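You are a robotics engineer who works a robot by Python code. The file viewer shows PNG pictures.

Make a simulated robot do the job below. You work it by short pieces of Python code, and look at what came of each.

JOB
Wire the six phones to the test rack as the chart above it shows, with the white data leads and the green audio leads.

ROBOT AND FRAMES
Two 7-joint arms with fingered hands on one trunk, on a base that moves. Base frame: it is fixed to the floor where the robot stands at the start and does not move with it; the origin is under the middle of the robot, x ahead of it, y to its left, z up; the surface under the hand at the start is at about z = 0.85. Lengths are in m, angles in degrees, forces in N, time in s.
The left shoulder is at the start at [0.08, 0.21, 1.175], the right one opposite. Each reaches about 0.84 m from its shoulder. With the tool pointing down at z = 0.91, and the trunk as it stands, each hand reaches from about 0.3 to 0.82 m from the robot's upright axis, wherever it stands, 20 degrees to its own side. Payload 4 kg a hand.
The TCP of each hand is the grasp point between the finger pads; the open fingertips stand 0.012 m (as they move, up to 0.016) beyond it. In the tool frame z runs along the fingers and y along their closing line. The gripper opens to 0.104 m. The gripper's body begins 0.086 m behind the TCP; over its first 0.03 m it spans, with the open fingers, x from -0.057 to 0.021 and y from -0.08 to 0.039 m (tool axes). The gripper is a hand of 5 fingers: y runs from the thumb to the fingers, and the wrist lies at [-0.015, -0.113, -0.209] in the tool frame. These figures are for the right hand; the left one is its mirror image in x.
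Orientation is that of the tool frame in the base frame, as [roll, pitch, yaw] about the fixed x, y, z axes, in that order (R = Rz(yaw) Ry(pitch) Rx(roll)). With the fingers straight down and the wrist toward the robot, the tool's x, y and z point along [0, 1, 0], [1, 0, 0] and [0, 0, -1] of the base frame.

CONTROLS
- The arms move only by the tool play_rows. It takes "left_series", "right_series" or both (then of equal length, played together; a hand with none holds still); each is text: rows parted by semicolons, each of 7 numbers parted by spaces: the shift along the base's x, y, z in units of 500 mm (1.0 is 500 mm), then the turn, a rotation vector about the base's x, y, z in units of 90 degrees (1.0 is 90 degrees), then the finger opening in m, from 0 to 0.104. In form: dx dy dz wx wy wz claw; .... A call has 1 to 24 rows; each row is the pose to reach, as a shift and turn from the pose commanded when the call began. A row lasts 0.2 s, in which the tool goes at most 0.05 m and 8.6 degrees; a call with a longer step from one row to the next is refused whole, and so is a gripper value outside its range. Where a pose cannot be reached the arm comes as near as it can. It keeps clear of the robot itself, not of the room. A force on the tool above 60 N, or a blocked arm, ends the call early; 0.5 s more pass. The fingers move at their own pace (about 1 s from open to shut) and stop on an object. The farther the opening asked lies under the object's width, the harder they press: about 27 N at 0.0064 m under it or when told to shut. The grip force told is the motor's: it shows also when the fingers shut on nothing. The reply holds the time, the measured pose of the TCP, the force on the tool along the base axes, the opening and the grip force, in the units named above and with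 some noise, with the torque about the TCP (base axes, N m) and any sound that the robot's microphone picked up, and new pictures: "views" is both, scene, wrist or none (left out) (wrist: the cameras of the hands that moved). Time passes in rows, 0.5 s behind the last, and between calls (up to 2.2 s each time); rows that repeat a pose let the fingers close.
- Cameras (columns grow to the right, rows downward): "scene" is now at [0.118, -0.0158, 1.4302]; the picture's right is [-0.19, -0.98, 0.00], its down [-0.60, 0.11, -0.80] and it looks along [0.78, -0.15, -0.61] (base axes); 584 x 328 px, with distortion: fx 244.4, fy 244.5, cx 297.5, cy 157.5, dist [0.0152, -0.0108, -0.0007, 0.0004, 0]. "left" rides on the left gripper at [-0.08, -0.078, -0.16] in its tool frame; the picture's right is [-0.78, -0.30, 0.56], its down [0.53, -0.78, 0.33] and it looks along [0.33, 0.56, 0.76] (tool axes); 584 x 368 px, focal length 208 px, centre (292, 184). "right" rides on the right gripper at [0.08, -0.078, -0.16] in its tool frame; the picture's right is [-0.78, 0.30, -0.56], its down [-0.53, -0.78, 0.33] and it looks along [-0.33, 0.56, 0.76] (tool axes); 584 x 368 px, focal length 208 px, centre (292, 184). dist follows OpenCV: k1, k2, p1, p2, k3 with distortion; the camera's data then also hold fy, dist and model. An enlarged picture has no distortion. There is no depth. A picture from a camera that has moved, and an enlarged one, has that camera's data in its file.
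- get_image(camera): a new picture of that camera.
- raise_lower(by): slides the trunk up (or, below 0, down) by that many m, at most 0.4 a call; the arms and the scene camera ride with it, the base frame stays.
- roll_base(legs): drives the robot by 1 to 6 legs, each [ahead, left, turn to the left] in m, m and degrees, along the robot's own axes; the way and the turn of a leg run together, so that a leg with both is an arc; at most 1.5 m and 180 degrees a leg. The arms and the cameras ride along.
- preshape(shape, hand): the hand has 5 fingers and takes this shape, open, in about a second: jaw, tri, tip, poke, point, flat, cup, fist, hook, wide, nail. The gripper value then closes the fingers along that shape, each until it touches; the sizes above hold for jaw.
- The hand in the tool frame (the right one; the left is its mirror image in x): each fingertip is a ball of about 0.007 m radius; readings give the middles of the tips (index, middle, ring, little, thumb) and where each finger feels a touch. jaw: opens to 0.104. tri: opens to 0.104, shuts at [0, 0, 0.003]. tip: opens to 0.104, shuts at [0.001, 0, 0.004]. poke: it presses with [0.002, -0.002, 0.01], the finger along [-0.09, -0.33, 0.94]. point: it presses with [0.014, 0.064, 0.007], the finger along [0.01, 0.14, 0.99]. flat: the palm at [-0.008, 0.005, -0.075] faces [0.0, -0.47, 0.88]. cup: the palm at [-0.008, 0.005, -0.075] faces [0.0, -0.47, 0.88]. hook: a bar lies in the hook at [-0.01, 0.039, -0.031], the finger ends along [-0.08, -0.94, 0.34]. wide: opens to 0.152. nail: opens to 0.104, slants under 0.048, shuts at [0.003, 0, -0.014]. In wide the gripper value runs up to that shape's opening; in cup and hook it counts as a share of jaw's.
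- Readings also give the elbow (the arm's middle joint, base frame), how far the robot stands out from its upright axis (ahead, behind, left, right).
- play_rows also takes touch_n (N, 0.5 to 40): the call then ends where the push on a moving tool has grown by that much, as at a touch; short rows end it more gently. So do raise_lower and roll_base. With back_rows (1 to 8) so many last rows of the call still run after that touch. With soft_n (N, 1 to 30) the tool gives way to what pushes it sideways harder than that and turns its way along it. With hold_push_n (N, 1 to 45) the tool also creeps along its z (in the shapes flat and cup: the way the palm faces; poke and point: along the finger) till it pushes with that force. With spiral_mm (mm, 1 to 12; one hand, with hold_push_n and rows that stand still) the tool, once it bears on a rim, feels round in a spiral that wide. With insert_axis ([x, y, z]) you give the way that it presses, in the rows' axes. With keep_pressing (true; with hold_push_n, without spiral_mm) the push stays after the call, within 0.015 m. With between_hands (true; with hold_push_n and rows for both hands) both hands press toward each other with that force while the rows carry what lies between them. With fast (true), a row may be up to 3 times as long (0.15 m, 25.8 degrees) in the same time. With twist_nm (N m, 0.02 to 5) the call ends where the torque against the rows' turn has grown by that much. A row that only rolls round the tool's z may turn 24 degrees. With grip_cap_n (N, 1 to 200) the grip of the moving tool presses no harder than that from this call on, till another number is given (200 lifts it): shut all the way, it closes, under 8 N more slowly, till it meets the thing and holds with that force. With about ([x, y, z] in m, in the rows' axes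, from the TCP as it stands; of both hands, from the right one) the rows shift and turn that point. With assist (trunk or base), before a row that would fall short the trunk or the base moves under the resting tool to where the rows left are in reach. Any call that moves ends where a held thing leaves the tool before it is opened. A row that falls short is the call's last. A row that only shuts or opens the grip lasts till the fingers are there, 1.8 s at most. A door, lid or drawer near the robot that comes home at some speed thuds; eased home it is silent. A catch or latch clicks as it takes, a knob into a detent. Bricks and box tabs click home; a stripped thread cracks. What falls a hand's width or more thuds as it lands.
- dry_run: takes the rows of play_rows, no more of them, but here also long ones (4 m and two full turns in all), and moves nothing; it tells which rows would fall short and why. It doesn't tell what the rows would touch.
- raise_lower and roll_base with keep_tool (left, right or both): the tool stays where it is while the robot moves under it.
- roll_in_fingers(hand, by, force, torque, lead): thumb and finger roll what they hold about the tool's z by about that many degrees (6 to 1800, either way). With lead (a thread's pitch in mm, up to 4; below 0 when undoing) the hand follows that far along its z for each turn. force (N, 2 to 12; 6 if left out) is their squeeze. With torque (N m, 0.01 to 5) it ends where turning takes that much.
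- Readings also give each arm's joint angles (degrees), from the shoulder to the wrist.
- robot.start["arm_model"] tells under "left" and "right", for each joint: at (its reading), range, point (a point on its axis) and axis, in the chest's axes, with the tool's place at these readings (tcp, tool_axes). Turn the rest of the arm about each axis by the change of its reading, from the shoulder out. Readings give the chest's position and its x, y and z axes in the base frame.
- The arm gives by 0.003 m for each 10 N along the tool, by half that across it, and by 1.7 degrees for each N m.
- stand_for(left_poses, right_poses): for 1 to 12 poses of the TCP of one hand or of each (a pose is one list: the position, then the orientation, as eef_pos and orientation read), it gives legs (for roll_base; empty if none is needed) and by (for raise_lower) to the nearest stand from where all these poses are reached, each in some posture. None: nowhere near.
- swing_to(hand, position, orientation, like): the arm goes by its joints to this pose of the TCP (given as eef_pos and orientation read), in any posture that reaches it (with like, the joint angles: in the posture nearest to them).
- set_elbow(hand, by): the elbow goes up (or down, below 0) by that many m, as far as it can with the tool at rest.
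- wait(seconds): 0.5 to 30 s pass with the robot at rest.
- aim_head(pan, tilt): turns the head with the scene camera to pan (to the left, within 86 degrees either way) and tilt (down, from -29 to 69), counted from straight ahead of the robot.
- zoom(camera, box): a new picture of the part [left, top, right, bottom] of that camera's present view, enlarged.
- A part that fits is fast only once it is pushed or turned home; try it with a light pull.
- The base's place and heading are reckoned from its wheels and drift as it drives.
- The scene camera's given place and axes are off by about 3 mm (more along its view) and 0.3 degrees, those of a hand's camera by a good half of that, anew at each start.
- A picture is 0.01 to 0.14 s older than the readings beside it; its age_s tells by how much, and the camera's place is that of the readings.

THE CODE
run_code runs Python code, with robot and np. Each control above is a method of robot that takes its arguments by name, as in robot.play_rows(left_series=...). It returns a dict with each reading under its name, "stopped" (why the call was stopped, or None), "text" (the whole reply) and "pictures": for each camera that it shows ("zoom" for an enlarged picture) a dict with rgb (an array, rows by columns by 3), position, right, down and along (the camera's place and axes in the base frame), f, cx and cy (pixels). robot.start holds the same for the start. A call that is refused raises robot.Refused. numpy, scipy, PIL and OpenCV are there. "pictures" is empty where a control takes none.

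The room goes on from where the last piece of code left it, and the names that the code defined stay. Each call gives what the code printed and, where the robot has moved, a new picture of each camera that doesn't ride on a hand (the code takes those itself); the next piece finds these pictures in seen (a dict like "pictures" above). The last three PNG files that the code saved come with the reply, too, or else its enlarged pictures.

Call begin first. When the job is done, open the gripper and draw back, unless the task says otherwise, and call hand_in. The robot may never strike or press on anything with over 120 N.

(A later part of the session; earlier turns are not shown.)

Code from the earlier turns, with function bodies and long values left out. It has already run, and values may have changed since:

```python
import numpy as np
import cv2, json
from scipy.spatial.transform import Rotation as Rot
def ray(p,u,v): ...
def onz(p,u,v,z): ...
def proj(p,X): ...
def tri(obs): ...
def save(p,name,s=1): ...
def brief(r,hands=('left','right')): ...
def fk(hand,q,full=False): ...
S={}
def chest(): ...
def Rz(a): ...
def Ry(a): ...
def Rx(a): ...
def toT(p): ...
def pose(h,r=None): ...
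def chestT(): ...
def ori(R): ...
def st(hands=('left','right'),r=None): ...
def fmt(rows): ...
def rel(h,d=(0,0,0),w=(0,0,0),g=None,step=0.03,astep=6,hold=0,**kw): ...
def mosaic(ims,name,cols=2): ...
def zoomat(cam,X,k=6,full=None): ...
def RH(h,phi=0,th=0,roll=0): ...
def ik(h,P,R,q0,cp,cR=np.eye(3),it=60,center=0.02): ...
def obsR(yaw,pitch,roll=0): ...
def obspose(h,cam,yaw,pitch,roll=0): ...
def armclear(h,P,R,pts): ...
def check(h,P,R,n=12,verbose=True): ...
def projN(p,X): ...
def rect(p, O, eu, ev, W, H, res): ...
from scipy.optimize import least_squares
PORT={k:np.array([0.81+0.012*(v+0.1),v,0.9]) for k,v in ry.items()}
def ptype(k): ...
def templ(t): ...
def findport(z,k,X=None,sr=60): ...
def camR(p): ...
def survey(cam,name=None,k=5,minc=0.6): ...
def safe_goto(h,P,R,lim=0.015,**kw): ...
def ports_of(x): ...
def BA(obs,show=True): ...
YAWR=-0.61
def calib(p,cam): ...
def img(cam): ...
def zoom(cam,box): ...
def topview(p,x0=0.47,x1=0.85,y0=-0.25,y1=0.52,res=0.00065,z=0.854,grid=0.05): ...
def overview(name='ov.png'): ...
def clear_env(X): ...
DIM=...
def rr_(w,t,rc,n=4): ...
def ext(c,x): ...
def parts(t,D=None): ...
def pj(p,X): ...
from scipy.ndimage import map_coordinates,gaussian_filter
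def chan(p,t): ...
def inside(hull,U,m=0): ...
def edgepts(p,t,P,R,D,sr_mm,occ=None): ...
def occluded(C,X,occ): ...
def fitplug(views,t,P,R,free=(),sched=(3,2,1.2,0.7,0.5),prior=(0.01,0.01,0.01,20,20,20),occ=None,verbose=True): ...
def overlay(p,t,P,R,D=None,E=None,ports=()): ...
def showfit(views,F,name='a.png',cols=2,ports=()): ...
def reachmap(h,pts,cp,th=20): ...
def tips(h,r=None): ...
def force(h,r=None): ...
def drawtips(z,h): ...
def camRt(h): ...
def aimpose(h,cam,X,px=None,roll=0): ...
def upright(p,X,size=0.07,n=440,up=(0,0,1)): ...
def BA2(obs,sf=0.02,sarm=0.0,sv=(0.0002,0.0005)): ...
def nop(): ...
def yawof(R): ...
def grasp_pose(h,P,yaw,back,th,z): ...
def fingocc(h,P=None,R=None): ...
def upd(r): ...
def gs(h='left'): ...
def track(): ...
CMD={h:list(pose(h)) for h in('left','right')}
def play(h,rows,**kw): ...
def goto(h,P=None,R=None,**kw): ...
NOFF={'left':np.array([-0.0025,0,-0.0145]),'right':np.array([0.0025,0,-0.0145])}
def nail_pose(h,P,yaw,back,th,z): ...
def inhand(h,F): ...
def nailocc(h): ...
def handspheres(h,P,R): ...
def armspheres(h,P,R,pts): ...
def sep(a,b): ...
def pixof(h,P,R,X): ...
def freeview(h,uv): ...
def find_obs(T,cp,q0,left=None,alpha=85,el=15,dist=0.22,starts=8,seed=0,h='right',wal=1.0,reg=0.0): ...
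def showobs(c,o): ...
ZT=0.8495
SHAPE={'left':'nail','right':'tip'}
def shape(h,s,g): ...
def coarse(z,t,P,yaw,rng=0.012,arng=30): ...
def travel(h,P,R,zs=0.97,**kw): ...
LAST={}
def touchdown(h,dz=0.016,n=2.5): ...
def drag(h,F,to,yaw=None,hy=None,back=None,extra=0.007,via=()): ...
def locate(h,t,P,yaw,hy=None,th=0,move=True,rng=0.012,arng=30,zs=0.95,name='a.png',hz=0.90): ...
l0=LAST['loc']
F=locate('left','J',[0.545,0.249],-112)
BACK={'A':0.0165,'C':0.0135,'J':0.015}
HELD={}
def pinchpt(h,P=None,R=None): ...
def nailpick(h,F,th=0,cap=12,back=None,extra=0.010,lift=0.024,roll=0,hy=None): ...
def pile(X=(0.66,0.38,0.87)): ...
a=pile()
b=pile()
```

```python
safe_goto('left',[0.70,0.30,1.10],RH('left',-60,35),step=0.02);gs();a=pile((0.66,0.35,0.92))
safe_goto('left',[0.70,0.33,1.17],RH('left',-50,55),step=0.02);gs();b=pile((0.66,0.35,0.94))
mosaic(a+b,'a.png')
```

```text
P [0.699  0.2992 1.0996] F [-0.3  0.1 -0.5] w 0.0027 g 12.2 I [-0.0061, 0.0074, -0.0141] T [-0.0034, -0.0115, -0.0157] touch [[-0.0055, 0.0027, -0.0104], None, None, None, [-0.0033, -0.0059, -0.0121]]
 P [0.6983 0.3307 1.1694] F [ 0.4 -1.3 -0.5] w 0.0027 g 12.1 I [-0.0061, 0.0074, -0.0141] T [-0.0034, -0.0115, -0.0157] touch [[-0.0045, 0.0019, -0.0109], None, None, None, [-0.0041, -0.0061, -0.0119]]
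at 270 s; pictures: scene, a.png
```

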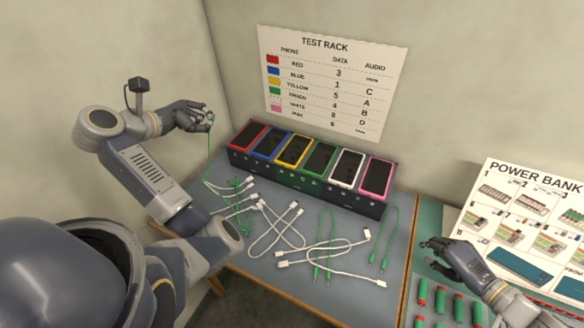

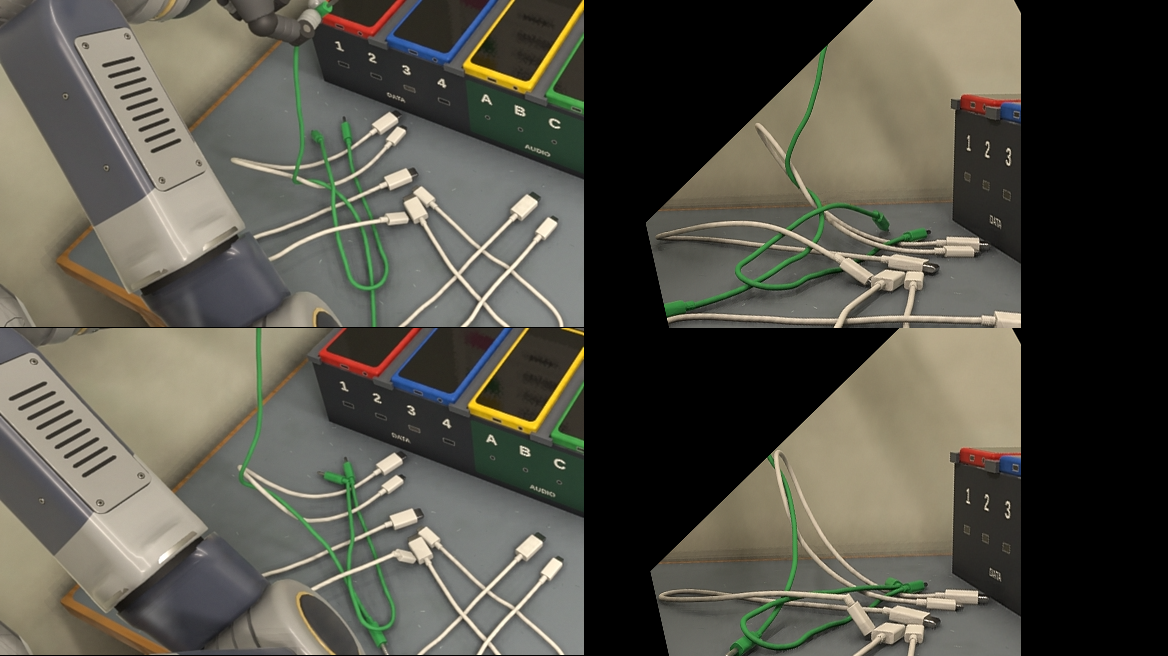

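```python
safe_goto('left',[0.70,0.36,1.23],RH('left',-45,70),step=0.015);gs();a=pile((0.66,0.35,0.94))
safe_goto('left',[0.69,0.38,1.29],RH('left',-40,80),step=0.015);gs();b=pile((0.66,0.35,0.94))
mosaic(a+b,'a.png');st(['left'])
```

```text
P [0.6991 0.36   1.2288] F [ 0.5 -0.2 -0.6] w 0.0028 g 12.2 I [-0.0084, 0.0074, -0.014] T [-0.0044, -0.0111, -0.015] touch [[-0.0087, 0.0025, -0.0119], None, None, None, [-0.0077, -0.006, -0.0114]]
 P [0.6887 0.3782 1.2889] F [ 0.3  0.4 -0.6] w 0.0028 g 12.1 I [-0.0084, 0.0074, -0.014] T [-0.0044, -0.0111, -0.015] touch [[-0.0098, 0.0012, -0.0104], None, None, None, [-0.0065, -0.0064, -0.011]]
t=273.7 stopped=None
 left: P [0.6887 0.3782 1.2889] rpy [179.1  80.2 138.8] F [ 0.3  0.4 -0.6] w 0.0028 g 12.1 q [31.4, 51.6, 46.7, 97.8, 44.0, -103.0, 31.3] elb [0.499 0.203 1.111]
at 274 s; pictures: scene, a.png
```

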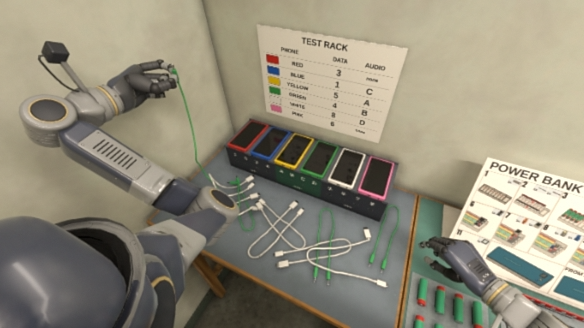

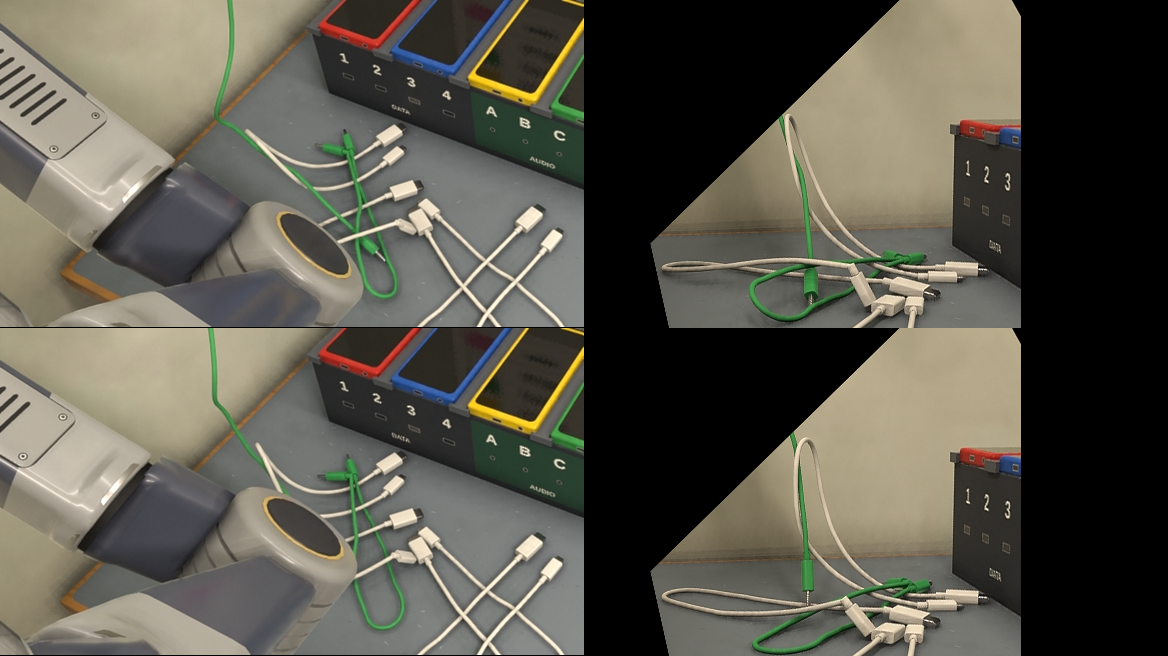

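```python
safe_goto('left',[0.69,0.38,1.36],RH('left',-40,85),step=0.012);gs();a=pile((0.66,0.35,0.96))
safe_goto('left',[0.69,0.38,1.43],RH('left',-40,90),step=0.012);gs();b=pile((0.66,0.35,0.96))
mosaic(a+b,'a.png');st(['left'])
```

```text
P [0.6894 0.3793 1.3596] F [-0.6 -0.4  0.5] w 0.0028 g 12.0 I [-0.0084, 0.0074, -0.014] T [-0.0044, -0.0111, -0.015] touch [[-0.0087, 0.0025, -0.0107], None, None, None, [-0.0076, -0.006, -0.011]]
 P [0.6895 0.3791 1.4283] F [-0.   0.1 -0.6] w 0.0028 g 11.7 I [-0.0084, 0.0074, -0.014] T [-0.0044, -0.0111, -0.015] touch [[-0.0085, 0.0017, -0.0103], None, None, None, [-0.0072, -0.0051, -0.0115]]
t=278.1 stopped=None
 left: P [0.6895 0.3791 1.4283] rpy [74.5 89.8 34.6] F [-0.   0.1 -0.6] w 0.0028 g 11.7 q [33.5, 69.9, 42.8, 94.3, 40.5, -104.7, 47.6] elb [0.538 0.24  1.195]
at 278 s; pictures: scene, a.png
```

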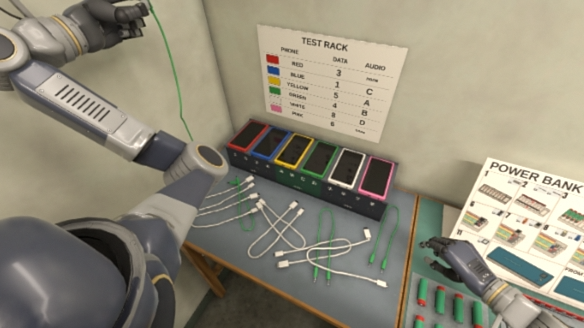

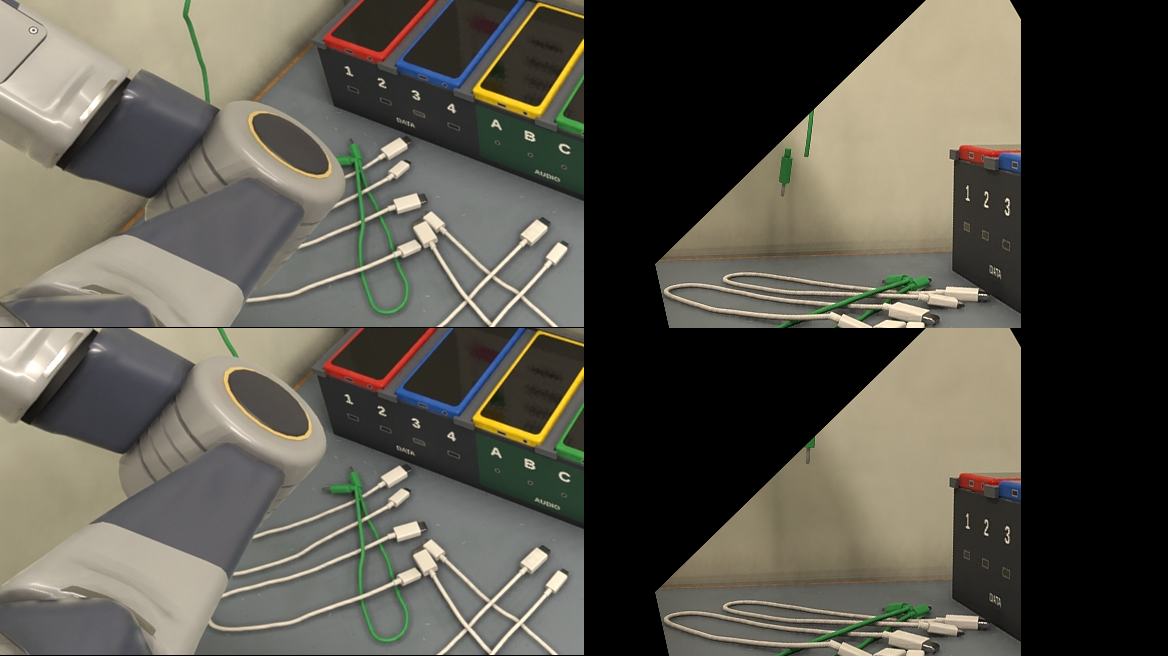

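```python
for P in([0.62,0.25,1.32],[0.58,0.22,1.30]):
  for phi,th in[(-40,90),(-20,90),(0,80),(-60,80),(-20,60),(10,60)]:
    print(P,phi,th,end=' ');check('left',np.array(P),RH('left',phi,th))
f=img('right');ov=overview();P,R=CMD['left'];mosaic([f,zoomat('left',pinchpt('left'),3)],'a.png')
```

```text
[0.62, 0.25, 1.32] -40 90 check left err 0.0000 marg 18 clear [0.163 0.079 0.089 0.109] q [ 64.  23.   2. 129.  71. -81.  64.] elb [0.34 0.19 1.03]
[0.62, 0.25, 1.32] -20 90 check left err 0.0000 marg 3 clear [0.157 0.086 0.092 0.114] q [ 53.  15.   1. 144.  39. -74.  77.] elb [0.33 0.14 1.02]
[0.62, 0.25, 1.32] 0 80 check left err 0.0115 marg 0 clear [0.147 0.093 0.095 0.119] q [ 38.  31. -19. 147. -14. -99.  94.] elb [0.4  0.19 1.05]
[0.62, 0.25, 1.32] -60 80 check left err 0.0000 marg 17 clear [0.185 0.073 0.083 0.105] q [ 76.  40. -11. 112.  89. -91.  55.] elb [0.34 0.27 1.07]
[0.62, 0.25, 1.32] -20 60 check left err 0.0000 marg 10 clear [0.121 0.086 0.092 0.116] q [  86.   66.  -35.  137.   54. -100.  106.] elb [0.31 0.36 1.17]
[0.62, 0.25, 1.32] 10 60 check left err 0.0007 marg 0 clear [0.09  0.096 0.097 0.122] q [  78.  108.  -61.  136.   57. -115.  166.] elb [0.34 0.38 1.4 ]
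[0.58, 0.22, 1.3] -40 90 check left err 0.0000 marg 9 clear [0.165 0.082 0.092 0.111] q [ 64.  13.  11. 138.  78. -86.  60.] elb [0.32 0.14 1.01]
[0.58, 0.22, 1.3] -20 90 check left err 0.0446 marg 0 clear [0.16  0.089 0.095 0.117] q [ 53.  -2.   9. 147.  49. -69.  68.] elb [0.28 0.07 1.01]
[0.58, 0.22, 1.3] 0 80 check left err 0.0891 marg 0 clear [0.152 0.096 0.098 0.122] q [ 35.  16. -27. 147. -27. -95.  93.] elb [0.34 0.14 1.02]
[0.58, 0.22, 1.3] -60 80 check left err 0.0000 marg 17 clear [0.188 0.075 0.085 0.107] q [ 78.  32.  -6. 121.  92. -96.  56.] elb [0.33 0.23 1.05]
[0.58, 0.22, 1.3] -20 60 check left err 0.0006 marg 0 clear [0.126 0.088 0.095 0.118] q [  91.   64.  -32.  147.   61. -103.  111.] elb [0.28 0.36 1.17]
[0.58, 0.22, 1.3] 10 60 check left err 0.0466 marg 0 clear [0.088 0.098 0.099 0.125] q [  76.  116.  -60.  145.   70. -115.  172.] elb [0.35 0.37 1.43]
at 282 s; pictures: ov.png, a.png
```

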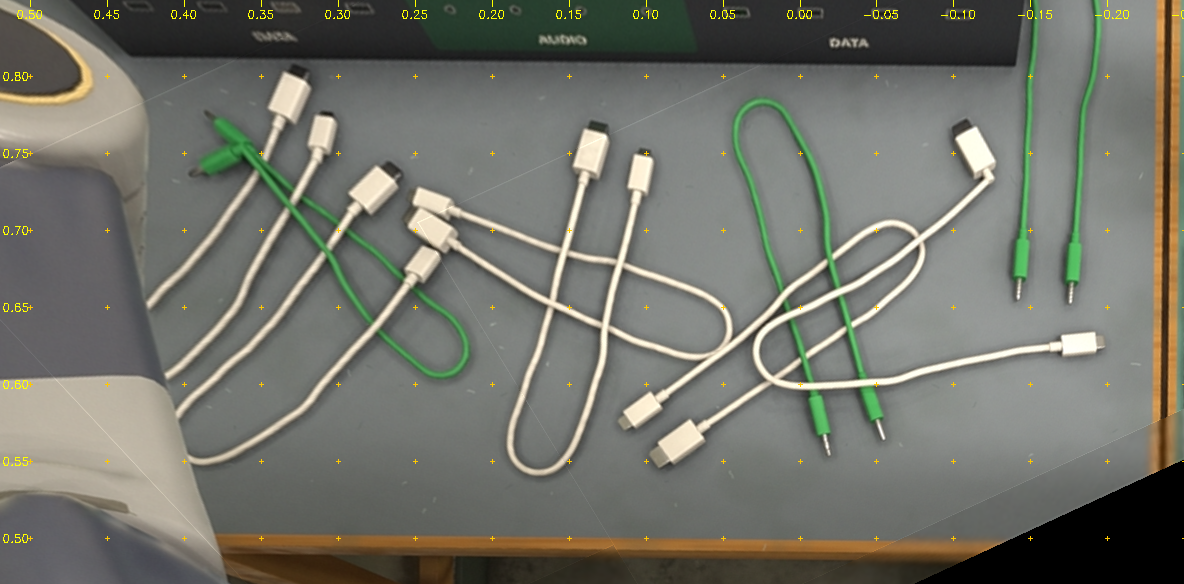

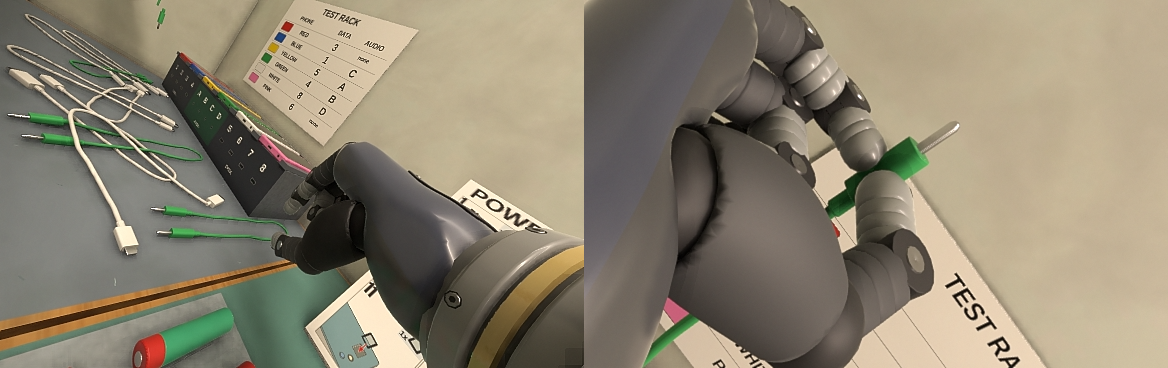

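```python
safe_goto('left',[0.57,0.31,1.36],RH('left',-55,85),step=0.015);upd(robot.wait(seconds=2))
safe_goto('left',[0.57,0.31,1.30],RH('left',-55,80),step=0.012);a=pile((0.57,0.3,0.92))
safe_goto('left',[0.56,0.25,1.22],RH('left',-55,65),step=0.012);b=pile((0.57,0.28,0.92))
mosaic(a+b,'a.png');gs()
```

```text
P [0.5584 0.2491 1.2196] F [-0.8  0.3 -0.8] w 0.0016 g 12.3 I [-0.0061, 0.0063, -0.0133] T [-0.004, -0.0111, -0.0143] touch [[-0.007, 0.0017, -0.0097], None, None, None, [-0.0071, -0.007, -0.0094]]
at 294 s; pictures: scene, a.png
```

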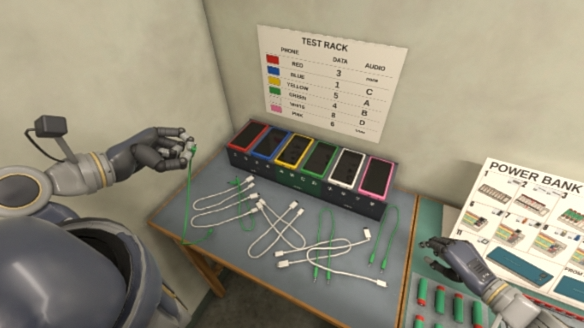

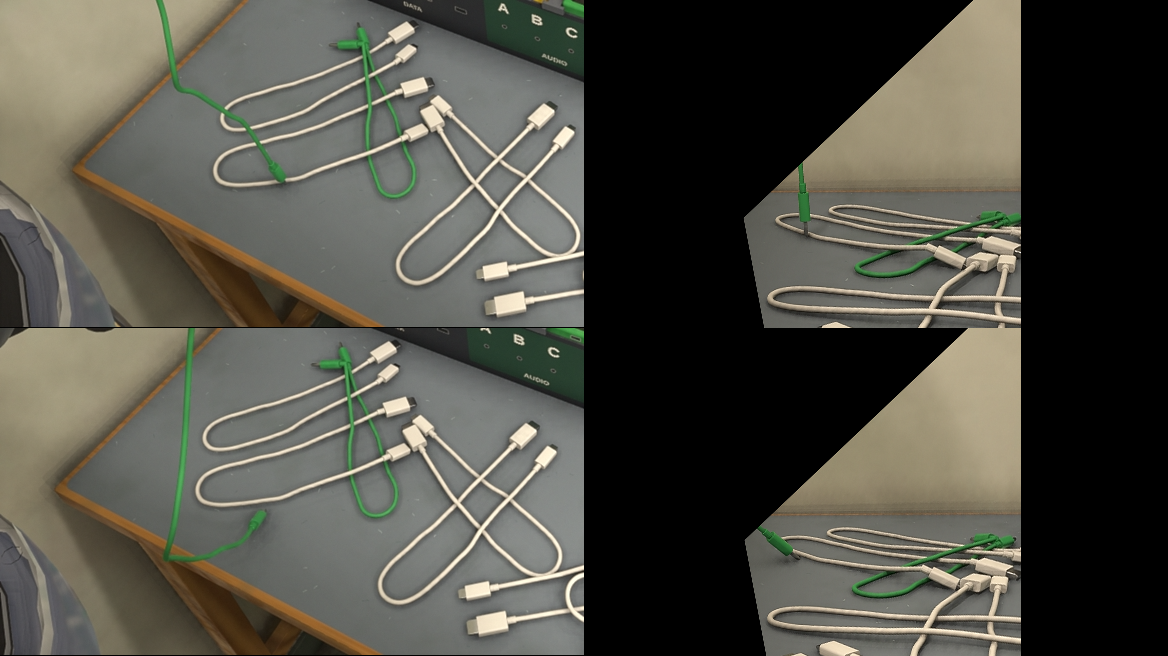

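```python
safe_goto('left',[0.68,0.20,1.11],RH('left',-35,35),step=0.015);a=pile((0.6,0.26,0.92))
safe_goto('left',[0.74,0.169,0.97],RH('left',-10,15),step=0.015);b=pile((0.6,0.26,0.92))
mosaic(a+b,'a.png');gs();st(['left'])
```

```text
P [0.7387 0.1674 0.9709] F [-0.5  0.2  0.2] w 0.0014 g 11.9 I [-0.0061, 0.0063, -0.0133] T [-0.004, -0.0111, -0.0143] touch [[-0.0081, 0.0013, -0.0082], None, None, None, [-0.007, -0.006, -0.0074]]
t=299.2 stopped=None
 left: P [0.7387 0.1674 0.9709] rpy [179.6  15.4 169.7] F [-0.5  0.2  0.2] w 0.0014 g 11.9 q [27.9, 25.9, -43.3, 94.3, -21.3, -101.1, 92.6] elb [0.394 0.165 1.034]
at 299 s; pictures: scene, a.png
```

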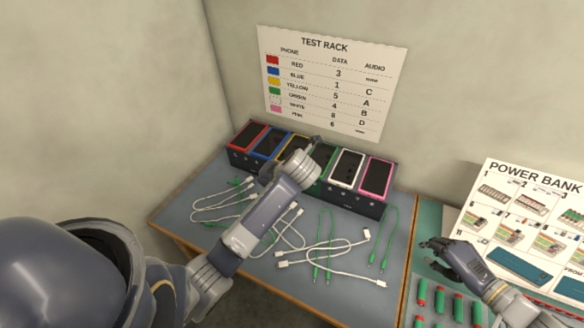

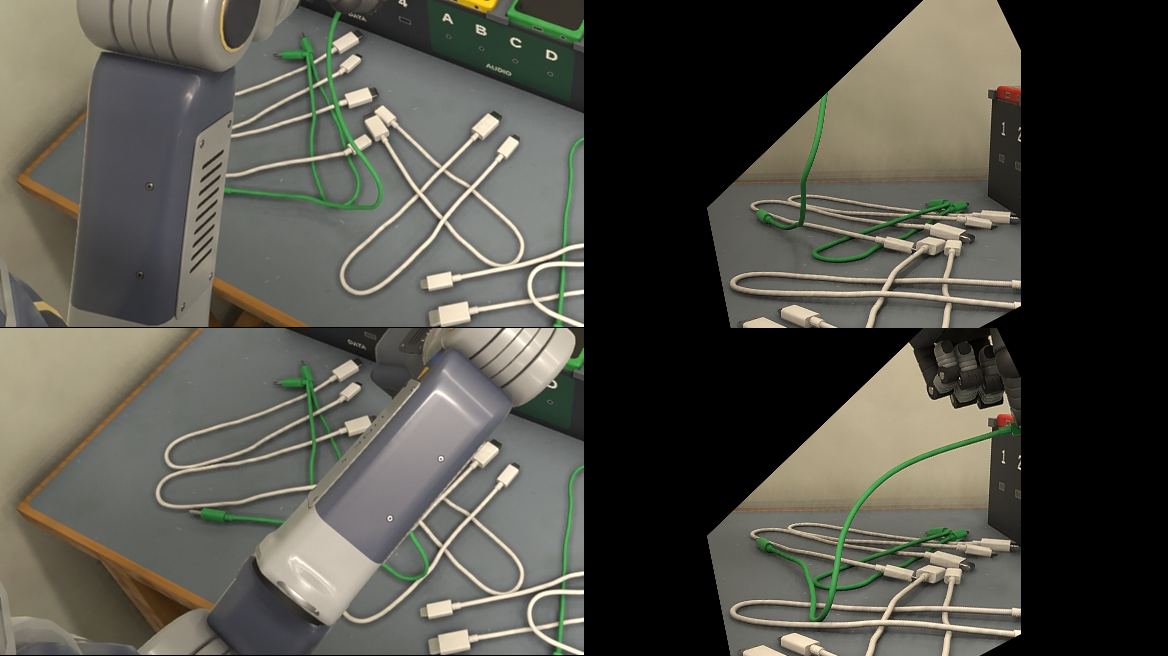

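```python
def cur_spheres(h):
    cp,cR=chestT();_,_,pts,_=fk(h,S[h+'_joint angles'],True);P,R=pose(h);return armspheres(h,P,R,cp+pts@cR.T)
def check2(h,P,R,n=14,verbose=True,start=None):
    P0,R0,q=start or (*CMD[h],S[h+'_joint angles']);cp,cR=chestT();w=Rot.from_matrix(R@R0.T).as_rotvec();oth=cur_spheres('left' if h=='right' else 'right')
    W=[0,999,9,9]
    for s in np.linspace(0,1,n+1)[1:]:
        Pi=P0+(np.array(P)-P0)*s;Ri=Rot.from_rotvec(w*s).as_matrix()@R0
        q,e,m,pts=ik(h,Pi,Ri,q,cp,cR,it=20);sp=armspheres(h,Pi,Ri,pts)
        W=[max(W[0],e),min(W[1],m),min(W[2],(clear_env(sp[0])-sp[1]).min()),min(W[3],sep(sp,oth))]
    if verbose: print('check2',h,'err %.4f marg %.0f env %.3f other %.3f'%tuple(W),'q',q.round())
    return W,q
def pre_pose(h,key,t,gap=0.012,th=10,roll=0):
    R=RH(h,YAWR,th,roll);X=PORT[key]-Rz(YAWR)[:,0]*(DIM[t]['ls']+gap+HELD[h]['back'])
    return X-(pinchpt(h,np.zeros(3),R)),R
P,R=pre_pose('left','B','J');safe_goto('left',P-[0.02,0,-0.02],R,lim=0.0);safe_goto('left',P,R,lim=-0.01);gs()
cp,_=chestT();qr=np.array(S['right_joint angles']);L=cur_spheres('left')
cands=find_obs(PORT['B']-[0.012,0,0],cp,np.array([0,45,-85,55,85,-20,115.]),L,starts=4)
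for c,o in cands: showobs(c,o);check2('right',o['P'],o['R'])
save(zoomat('left',pinchpt('left'),4),'a.png')
```

```text
P [0.7683 0.1721 0.8877] F [-0.2 -0.2 -0.7] w 0.0014 g 12.2 I [-0.0061, 0.0063, -0.0133] T [-0.004, -0.0111, -0.0143] touch [[-0.0083, 0.0012, -0.0087], None, None, None, [-0.0066, -0.0057, -0.0083]]
cost 5.0 a 79 e 4 D 0.29 uv [234. 206.] cl 0.034 sl 0.039 m 34 cam [ 0.742 -0.12   0.918] P [0.736 0.075 0.932] q [  5.  37. -66.  54. 111. -36. 138.]
check2 right err 0.0000 marg 26 env -0.011 other 0.039 q [  6.  38. -68.  54. -67.  36. -42.]
cost 13.3 a 82 e 19 D 0.35 uv [556. 114.] cl 0.033 sl 0.033 m 15 cam [ 0.752 -0.158  1.013] P [ 0.855 -0.024  1.112] q [ -8.  33. -47.  53.  54.  35. 157.]
check2 right err 0.0000 marg 27 env 0.030 other 0.029 q [  1.  44. -79.  53. -95. -47. -29.]
cost 17.5 a 70 e 14 D 0.40 uv [210. 158.] cl 0.035 sl 0.071 m 20 cam [ 0.667 -0.197  0.995] P [ 0.643 -0.007  0.961] q [  87.    1. -109.   87.   67.  -51.  101.]
check2 right err 0.0000 marg 14 env 0.034 other 0.071 q [  30.   62. -130.   87.   80.   16.  158.]
cost 155.0 a 52 e -6 D 0.73 uv [396.  69.] cl 0.031 sl 0.296 m 2 cam [ 0.354 -0.402  0.824] P [ 0.353 -0.219  0.758] q [  54.   18. -133.    4.  -13.  107.   69.]
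check2 right err 0.0000 marg 3 env -0.054 other 0.263 q [ 57.  17. -97.   5. -51. 108.  70.]
at 302 s; pictures: scene, a.png
```

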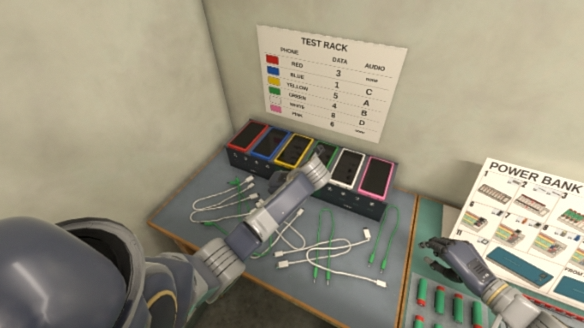

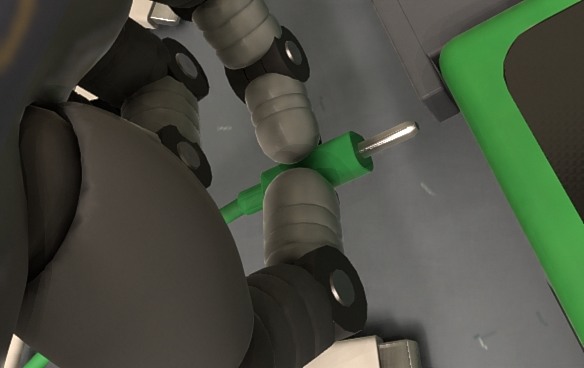

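```python
cands=find_obs(PORT['B']-[0.012,0,0],cp,np.array([5,37,-66,54,-70,36,-42.]),L,starts=2,dist=0.32,el=12,alpha=82)
c,o=cands[0];showobs(c,o)
mid=o['P']+[-0.06,-0.14,0.07]
W1_,q1=check2('right',mid,o['R']);W2_,q2=check2('right',o['P'],o['R'],start=(mid,o['R'],q1))
if min(W1_[2],W2_[2])>0.02 and min(W1_[3],W2_[3])>0.025:
    goto('right',mid,o['R'],g=0.004);st(['right']);goto('right',o['P'],o['R']);st(['right'])
    f=img('right');z=zoomat('right',PORT['B']-[0.02,0,0],6,f);mosaic([f,z],'a.png')
```

```text
cost 0.2 a 79 e 13 D 0.33 uv [231. 198.] cl 0.035 sl 0.041 m 65 cam [ 0.741 -0.144  0.97 ] P [0.723 0.048 0.943] q [ 17.  38. -79.  67. -90.  31. -39.]
check2 right err 0.0000 marg 25 env 0.023 other 0.104 q [  62.   42. -102.   99.  -91.   42.  -34.]
check2 right err 0.0000 marg 47 env 0.035 other 0.041 q [ 17.  37. -77.  67. -91.  31. -39.]
t=308.2 stopped=None
 right: P [ 0.6638 -0.0895  1.0126] rpy [-82.9  19.4 -23.8] F [ 0.1 -0.9  0.6] w 0.0039 g 0.0 q [52.7, 64.6, -117.3, 99.4, -61.0, 18.6, -46.0] elb [ 0.449 -0.551  1.192]
t=310.4 stopped=None
 right: P [0.7237 0.049  0.9435] rpy [-82.9  19.6 -23.8] F [-0.2 -0.5  0.4] w 0.0039 g 0.0 q [17.8, 52.2, -100.8, 67.9, -59.4, 16.3, -48.8] elb [ 0.52  -0.414  1.132]
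at 310 s; pictures: scene, a.png
```

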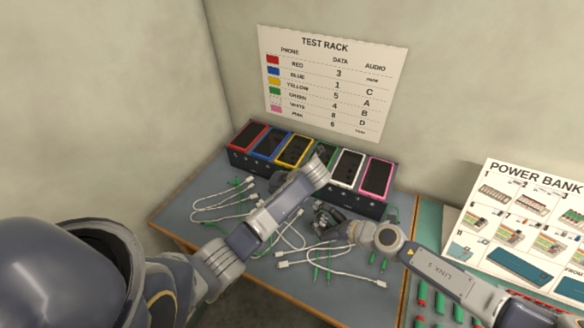

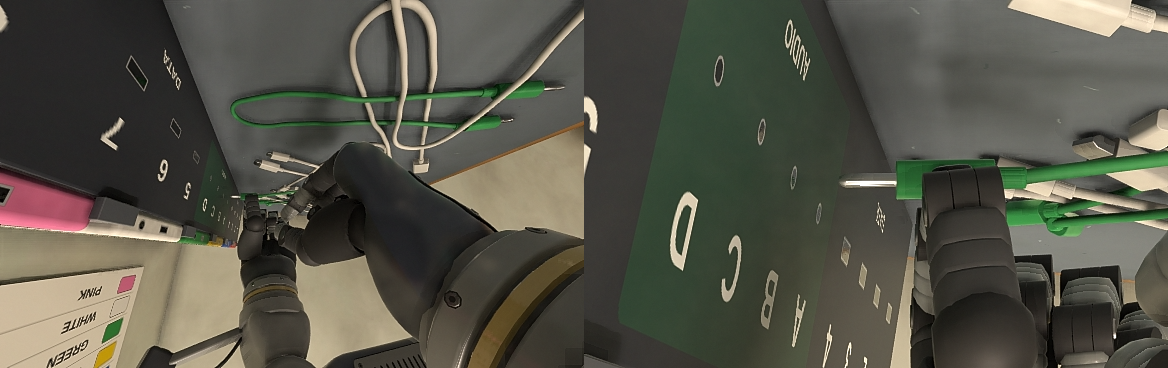

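```python
EX=Rz(YAWR)[:,0];EY=Rz(YAWR)[:,1];EZ=np.array([0,0,1.])
def matchport(z,k,sr_px):
    X=PORT[k];t=ptype(k);c=proj(z,X);H,W=z['rgb'].shape[:2];ss=3
    a,b={'A':(7.6,3.9),'C':(5.7,2.8),'J':(3.2,3.2)}[t]
    co=pj(z,np.array([X+EY*i*a/1000+EZ*j*b/1000 for i in(-1,1) for j in(-1,1)]))-c
    hw,hh=int(np.abs(co[:,0]).max())+3,int(np.abs(co[:,1]).max())+3;u0,v0=int(round(c[0])),int(round(c[1]))
    if u0-hw-3<0 or v0-hh-3<0 or u0+hw+3>=W or v0+hh+3>=H: return None
    uu,vv=np.meshgrid(u0+(np.arange((2*hw+1)*ss)+0.5)/ss-0.5-hw,v0+(np.arange((2*hh+1)*ss)+0.5)/ss-0.5-hh)
    d=z['right']*((uu-z['cx'])/z['f'])[...,None]+z['down']*((vv-z['cy'])/z['f'])[...,None]+z['along']
    Q=z['position']+d*(((X-z['position'])@EX)/(d@EX))[...,None]-X;i=Q@EY*1000;j=Q[...,2]*1000
    dd=np.hypot(i,j)-2.3 if t=='J' else np.maximum(abs(i)-{'A':6.7,'C':4.8}[t],abs(j)-{'A':2.95,'C':1.9}[t])
    outv=1.0 if k.startswith(('white','yellow')) else (0.55 if len(k)>1 else 0.1)
    T=np.where(dd<0,0,np.where(dd<0.7,1.0,outv)).astype(np.float32);T=cv2.GaussianBlur(cv2.resize(T,(2*hw+1,2*hh+1),interpolation=cv2.INTER_AREA),(0,0),0.7)
    M=cv2.dilate((cv2.resize(((dd<0.9)&(dd>-1.3)).astype(np.float32),(2*hw+1,2*hh+1),interpolation=cv2.INTER_AREA)>0.2).astype(np.uint8),np.ones((3,3),np.uint8)).astype(np.float32)
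    g=cv2.copyMakeBorder(z['rgb'].astype(np.float32).mean(2),sr_px,sr_px,sr_px,sr_px,cv2.BORDER_REPLICATE)[v0-hh:v0+hh+1+2*sr_px,u0-hw:u0+hw+1+2*sr_px]
    cc=np.nan_to_num(cv2.matchTemplate(g,T,cv2.TM_CCOEFF_NORMED,mask=M),nan=0,posinf=0,neginf=0);j_,i_=np.unravel_index(cc.argmax(),cc.shape)
    if not(0<i_<cc.shape[1]-1 and 0<j_<cc.shape[0]-1): return None
    sp=lambda a,b,c:0.5*(a-c)/(a-2*b+c+1e-9)
    return c+[i_-sr_px+sp(*cc[j_,i_-1:i_+2]),j_-sr_px+sp(*cc[j_-1:j_+2,i_])],float(cc.max())
def shiftcam(p,x):
    q={k:v for k,v in p.items()};R=Rot.from_rotvec(x[3:]).as_matrix();q['position']=p['position']+x[:3]
    for k in('right','down','along'): q[k]=R@p[k]
    return q
def register(zs,sr_mm=5,minc=0.6,skip=(),verbose=True):
    x=np.zeros(6)
    for sr in(sr_mm,1.2):
        ob=[]
        for z in zs:
            zc=shiftcam(z,x)
            for k in PORT:
                if k in skip: continue
                d=(PORT[k]-zc['position'])@zc['along']
                if d<0.05 or (PORT[k]-zc['position'])@EX/np.linalg.norm(PORT[k]-zc['position'])<0.12: continue
                m=matchport(zc,k,max(3,int(sr*z['f']/d/1000)))
                if m and m[1]>minc: ob.append((z,k,m[0],d/z['f']*1000,m[1]))
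        if len(ob)<2: print('registration failed',len(ob));return None
        def res(x): return np.r_[np.concatenate([(proj(shiftcam(z,x),PORT[k])-u)*s/0.15 for z,k,u,s,_ in ob]),x[:3]/0.002,x[3:]/0.004]
        s=least_squares(res,x,loss='soft_l1',x_scale=0.001);s=least_squares(res,s.x,loss='cauchy',x_scale=0.001);x=s.x
    e=np.linalg.norm(res(x)[:-6].reshape(-1,2),axis=1)*0.15
    if verbose: print('reg',(x*1000).round(1),' '.join(f"{o[1]}:{ei:.2f}" for o,ei in zip(ob,e)))
    return x
z2=zoomat('right',PORT['5']+[0,0,0.01],3,f)
x=register([z,z2]);zr=shiftcam(z,x)
fs=img('scene');zs=[zoomat('scene',PORT[k]+[0.02,0,0.0],6,fs) for k in('redJ','blueJ','pinkC')]
xs=register(zs);zs=[shiftcam(q,xs) for q in zs]
ims=[rect(q,PORT[k]+EX*0.06+EY*0.05+[0,0,0.0058],-EY,-EX,500,330,0.0002) for q,k in zip(zs,('redC','blueC','pinkC'))]
mosaic([overlay(zr,'J',PORT['B']-EX*0.026,Rz(0),ports='ABCD'),zoomat('scene',PORT['B'],6,fs)]+ims,'a.png')
```

```text
reg [ 0.1 -1.5  0.2 -1.1 -0.1  1.5] A:0.05 B:0.04 C:0.05 D:0.06 A:0.06 B:0.10 C:0.16 D:0.10 5:0.02 6:0.06
reg [ 0.8 -0.   0.8  0.   1.5 -0.3] 1:0.05 2:0.03 3:0.09 4:0.06 redC:0.13 redJ:0.03 blueC:0.16 blueJ:0.04 yellowC:0.04 yellowJ:0.22 1:0.03 2:0.14 3:0.05 4:0.12 redC:0.05 redJ:0.07 blueC:0.01 blueJ:0.12 yellowC:0.17 yellowJ:0.26 5:0.11 6:0.02 7:0.02 8:0.07 whiteC:0.09 whiteJ:0.10 pinkC:0.01 pinkJ:0.03
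at 310 s; pictures: a.png
```

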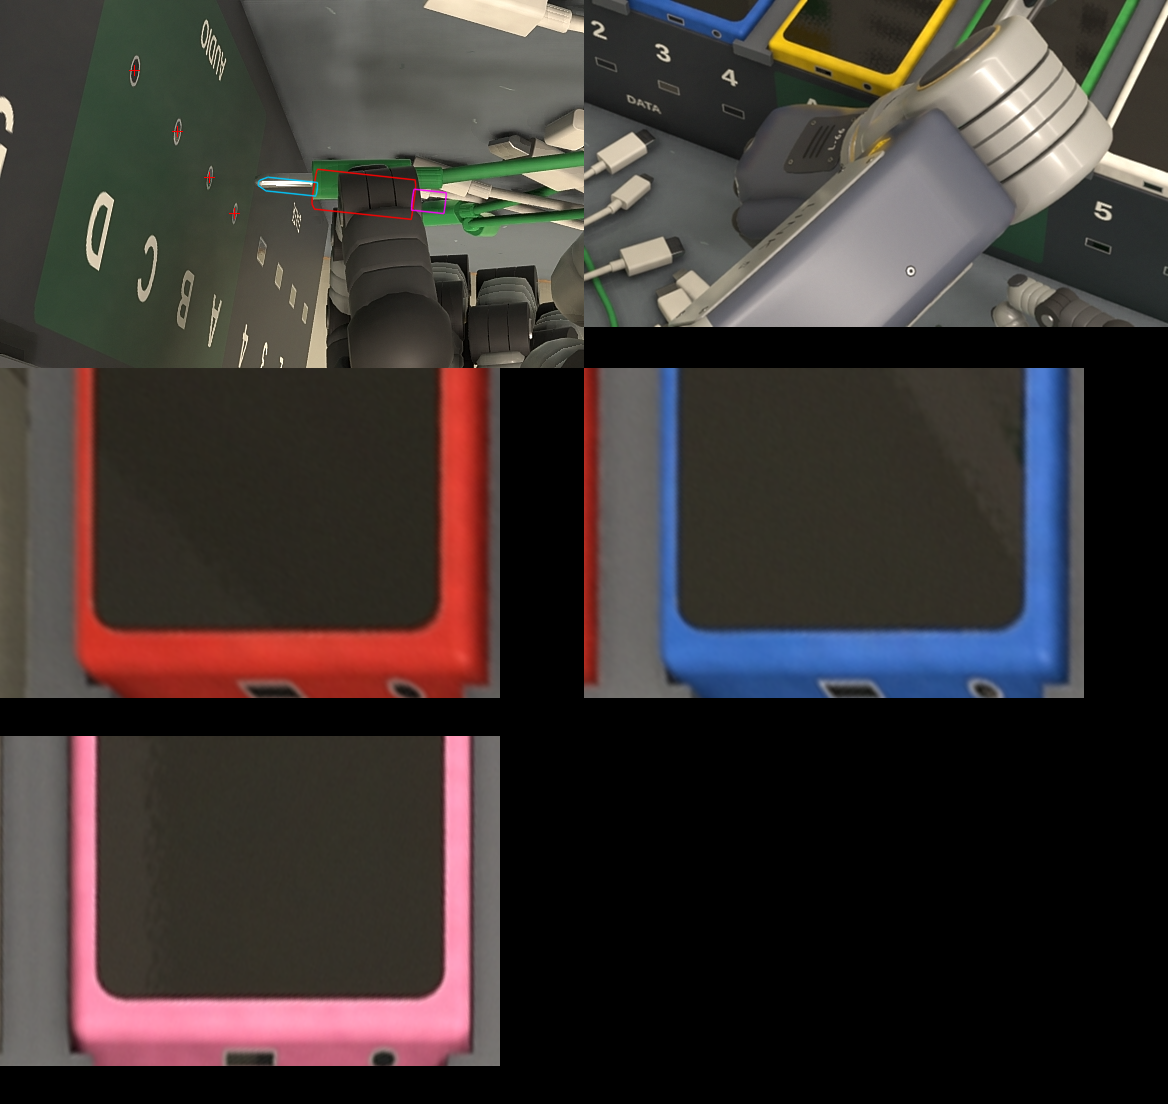

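```python
PH=['red','blue','yellow','green','white','pink']
SCR=np.array([-0.0041,0.0347,0.0068,0.0068])  # centre y, half width, front x, height over port
def scrpts(g):
    Pn=[];N=[]
    for ph in PH:
        O=PORT[ph+'C']+EY*g[0]+EX*g[2]+EZ*g[3]
        for s in np.arange(0.008,0.07,0.003):
            Pn+=[O+EY*g[1]+EX*s,O-EY*g[1]+EX*s];N+=[EY,-EY]
        for s in np.arange(-0.026,0.0261,0.004): Pn.append(O+EY*s);N.append(-EX)
    return np.array(Pn),np.array(N)
def scredges(z,g,sr_mm):
    X,N=scrpts(g);U=pj(z,X);H,W=z['rgb'].shape[:2];ch=gaussian_filter(z['rgb'].astype(np.float32).max(2),0.8);out=[]
    Tn=np.cross(N,EZ)
    for i in np.where((U[:,0]>8)&(U[:,0]<W-8)&(U[:,1]>8)&(U[:,1]<H-8))[0]:
        t=proj(z,X[i]+Tn[i]*0.001)-U[i];n=np.array([t[1],-t[0]])/np.linalg.norm(t)
        if n@(proj(z,X[i]+N[i]*0.001)-U[i])<0:n=-n
        ppm=z['f']/((X[i]-z['position'])@z['along'])/1000;ss=np.arange(-sr_mm*ppm,sr_mm*ppm,0.5);pts=U[i]+ss[:,None]*n
        gr=np.gradient(map_coordinates(ch,[pts[:,1],pts[:,0]],order=1,mode='nearest'))*2;j=gr.argmax()
        if gr[j]>8 and 0<j<len(ss)-1: out.append((i,n,pts[j],1/ppm))
    return out
def scrres(z,g,E):
    if not E: return np.zeros(0)
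    X,_=scrpts(g);i=[e[0] for e in E];return ((pj(z,X[i])-np.array([e[2] for e in E]))*np.array([e[1] for e in E])).sum(1)*np.array([e[3] for e in E])/0.15
E=[scredges(q,SCR,2) for q in zs]
s=least_squares(lambda g:np.concatenate([scrres(q,g,e) for q,e in zip(zs,E)]),SCR,loss='cauchy',x_scale=0.001);SCR=s.x;print(SCR*1000,np.median(abs(s.fun))*0.15)
def regscreen(zs,verbose=True):
    x=np.zeros(6)
    for sr in(3.5,2,0.8):
        E=[scredges(shiftcam(z,x),SCR,sr) for z in zs]
        s=least_squares(lambda x:np.concatenate([scrres(shiftcam(z,x),SCR,e)*0.5 for z,e in zip(zs,E)]+[x[:3]/0.002,x[3:]/0.003]),x,loss='cauchy',f_scale=max(1,sr),x_scale=0.001);x=s.x
    if verbose: print('regscreen',(x*1000).round(1),[len(e) for e in E],'med %.2f'%(np.median(abs(s.fun[:-6]))*0.3))
    return x
fl=img('left');y0=PORT['B'][1]
zo=[zoomat('left',[0.83,y0+dy,0.968],3,fl) for dy in(-0.055,0.02)];xl=regscreen(zo)
zl=shiftcam(zoomat('left',pinchpt('left')+EX*0.008,6,fl),xl)
G=pinchpt('left');F=fitplug([zl,zr],'J',G+EX*0.015-[0,0,0.002],Rz(0),prior=(.004,.004,.004,15,15,10),occ=nailocc('left'))
def report(F,key):
    tip=F['P']+F['R'][:,0]*DIM[F['t']]['ls'];Rr=Rz(YAWR).T
    print('  tip-port mm',(Rr@(tip-PORT[key])*1000).round(2),'rpy',Rot.from_matrix(Rr@F['R']).as_euler('xyz',degrees=True).round(1))
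report(F,'B');showfit([zl,zr],F,ports='B')
```

```text
[-4.0405 34.7886  6.58    6.7399] 0.06719094503676888
regscreen [-1.6 -3.3 -0.6 -1.7 -0.4 -1.4] [13, 52] med 0.04
fit J: P [0.7866 0.1655 0.8966] rpy [12.4 -7.4 -6.9] n [57, 75] med 0.08 in 0.84 sd [0.12 0.08 0.13] [2.1 0.6 0.6] 
  tip-port mm [-11.26  -5.09   0.51] rpy [12.4 -7.4 -6.3]
at 310 s; pictures: a.png
```

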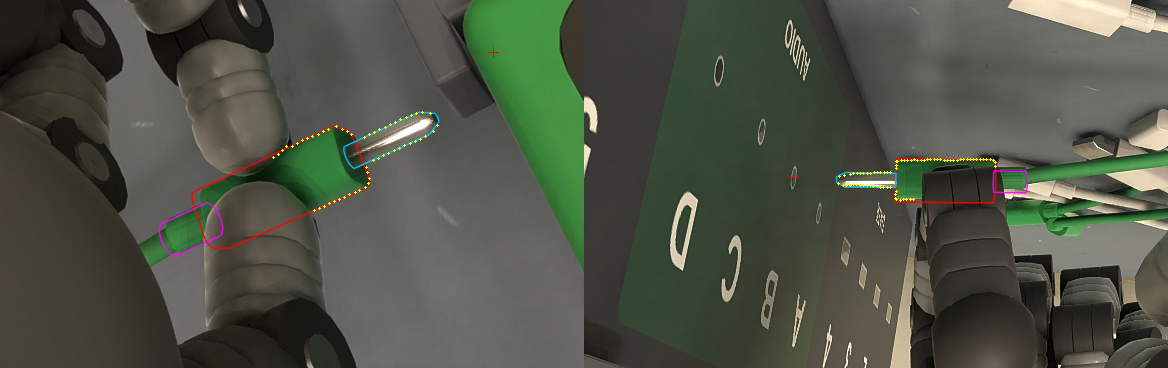

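```python
def measure(key,F0=None,h='left',skip=(),name='a.png',multi=False,verbose=True):
    t=HELD[h]['t'];o='right' if h=='left' else 'left';y0=PORT[key][1]
    f=img(o);cen=PORT[key]-EX*0.018
    z=zoomat(o,cen,6,f);z2=zoomat(o,PORT[key]-EY*(0.10 if h=='left' else -0.10)+EZ*(0.01 if len(key)==1 else -0.03),3,f)
    x=register([z,z2],skip=skip,verbose=verbose);zr=shiftcam(z,x) if x is not None else z
    fl=img(h);sg=1 if h=='left' else -1
    zo=[zoomat(h,[0.835,y0+sg*dy,0.968],3,fl) for dy in(-0.06,0.015)];xl=regscreen(zo,verbose)
    G=pinchpt(h);zl=shiftcam(zoomat(h,G+EX*0.008,6,fl),xl)
    occ=[(c+xl[:3],r) for c,r in nailocc(h)]
    Rh=CMD[h][1]@RH(h,0,0).T
    if F0 is None: starts=[(G+xl[:3]+Rh@Ry(p)@[HELD[h]['back'],-0.001,0]-[0,0,0.001],Rh@Ry(p)@Rx(r)) for p in(0,10) for r in((0,15) if multi else (5,))]
    else: starts=[(CMD[h][0]+CMD[h][1]@F0['inP'],CMD[h][1]@F0['inR'])]
    Fs=[fitplug([zl,zr],t,P,R,prior=(.004,.004,.004,15,15,10),occ=occ,verbose=False,sched=(3,2,1.2,0.7,0.5) if F0 is None else (2,1.2,0.7,0.5)) for P,R in starts]
    F=max(Fs,key=lambda F:F['nin']);F['inP']=CMD[h][1].T@(F['P']-CMD[h][0]);F['inR']=CMD[h][1].T@F['R'];F['views']=[zl,zr]
    if verbose: print(f"  fit n {[len(e) for e in F['E']]} in {F['inl']:.2f} sd {np.degrees(F['sd'][3:]).round(1)}",end='')
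    report(F,key)
    if name: showfit([zl,zr],F,name,ports=[key])
    return F
def correct(F,key,gap=0.008,h='left',rollfix=True,troll=None):
    t=F['t'];tip=F['P']+F['R'][:,0]*DIM[t]['ls']
    if t=='J' or not rollfix:
        a=F['R'][:,0];v=np.cross(a,EX);dR=Rot.from_rotvec(v/np.linalg.norm(v)*np.arccos(min(1,a@EX))).as_matrix()
    else: dR=Rz(YAWR)@F['R'].T
    P0,R0=CMD[h];P=PORT[key]-EX*gap+dR@(P0-tip)
    goto(h,P,dR@R0,step=0.01,astep=4,hold=1)
F['inP']=CMD['left'][1].T@(F['P']-CMD['left'][0]);F['inR']=CMD['left'][1].T@F['R']
correct(F,'B',0.008);F=measure('B',F);gs()
```

```text
reg [ 0.4 -1.4  0.1 -0.4  1.1  2.2] A:0.11 B:0.06 C:0.05 D:0.06 A:0.04 B:0.12 C:0.19 D:0.08 5:0.01 greenJ:0.01 whiteC:0.05 whiteJ:0.08
regscreen [-0.7 -3.7  0.1 -2.8 -0.  -0.2] [10, 43] med 0.05
  fit n [6, 69] in 0.93 sd [5.  0.5 1.9]  tip-port mm [-8.22 -1.    1.2 ] rpy [-12.2  -2.8  -3.1]
 P [0.77   0.1726 0.8909] F [-0.8 -0.8  0.3] w 0.0014 g 11.8 I [-0.0061, 0.0063, -0.0133] T [-0.004, -0.0111, -0.0143] touch [[-0.008, 0.0023, -0.008], None, None, None, [-0.0058, -0.0061, -0.0079]]
at 312 s; pictures: scene, a.png
```

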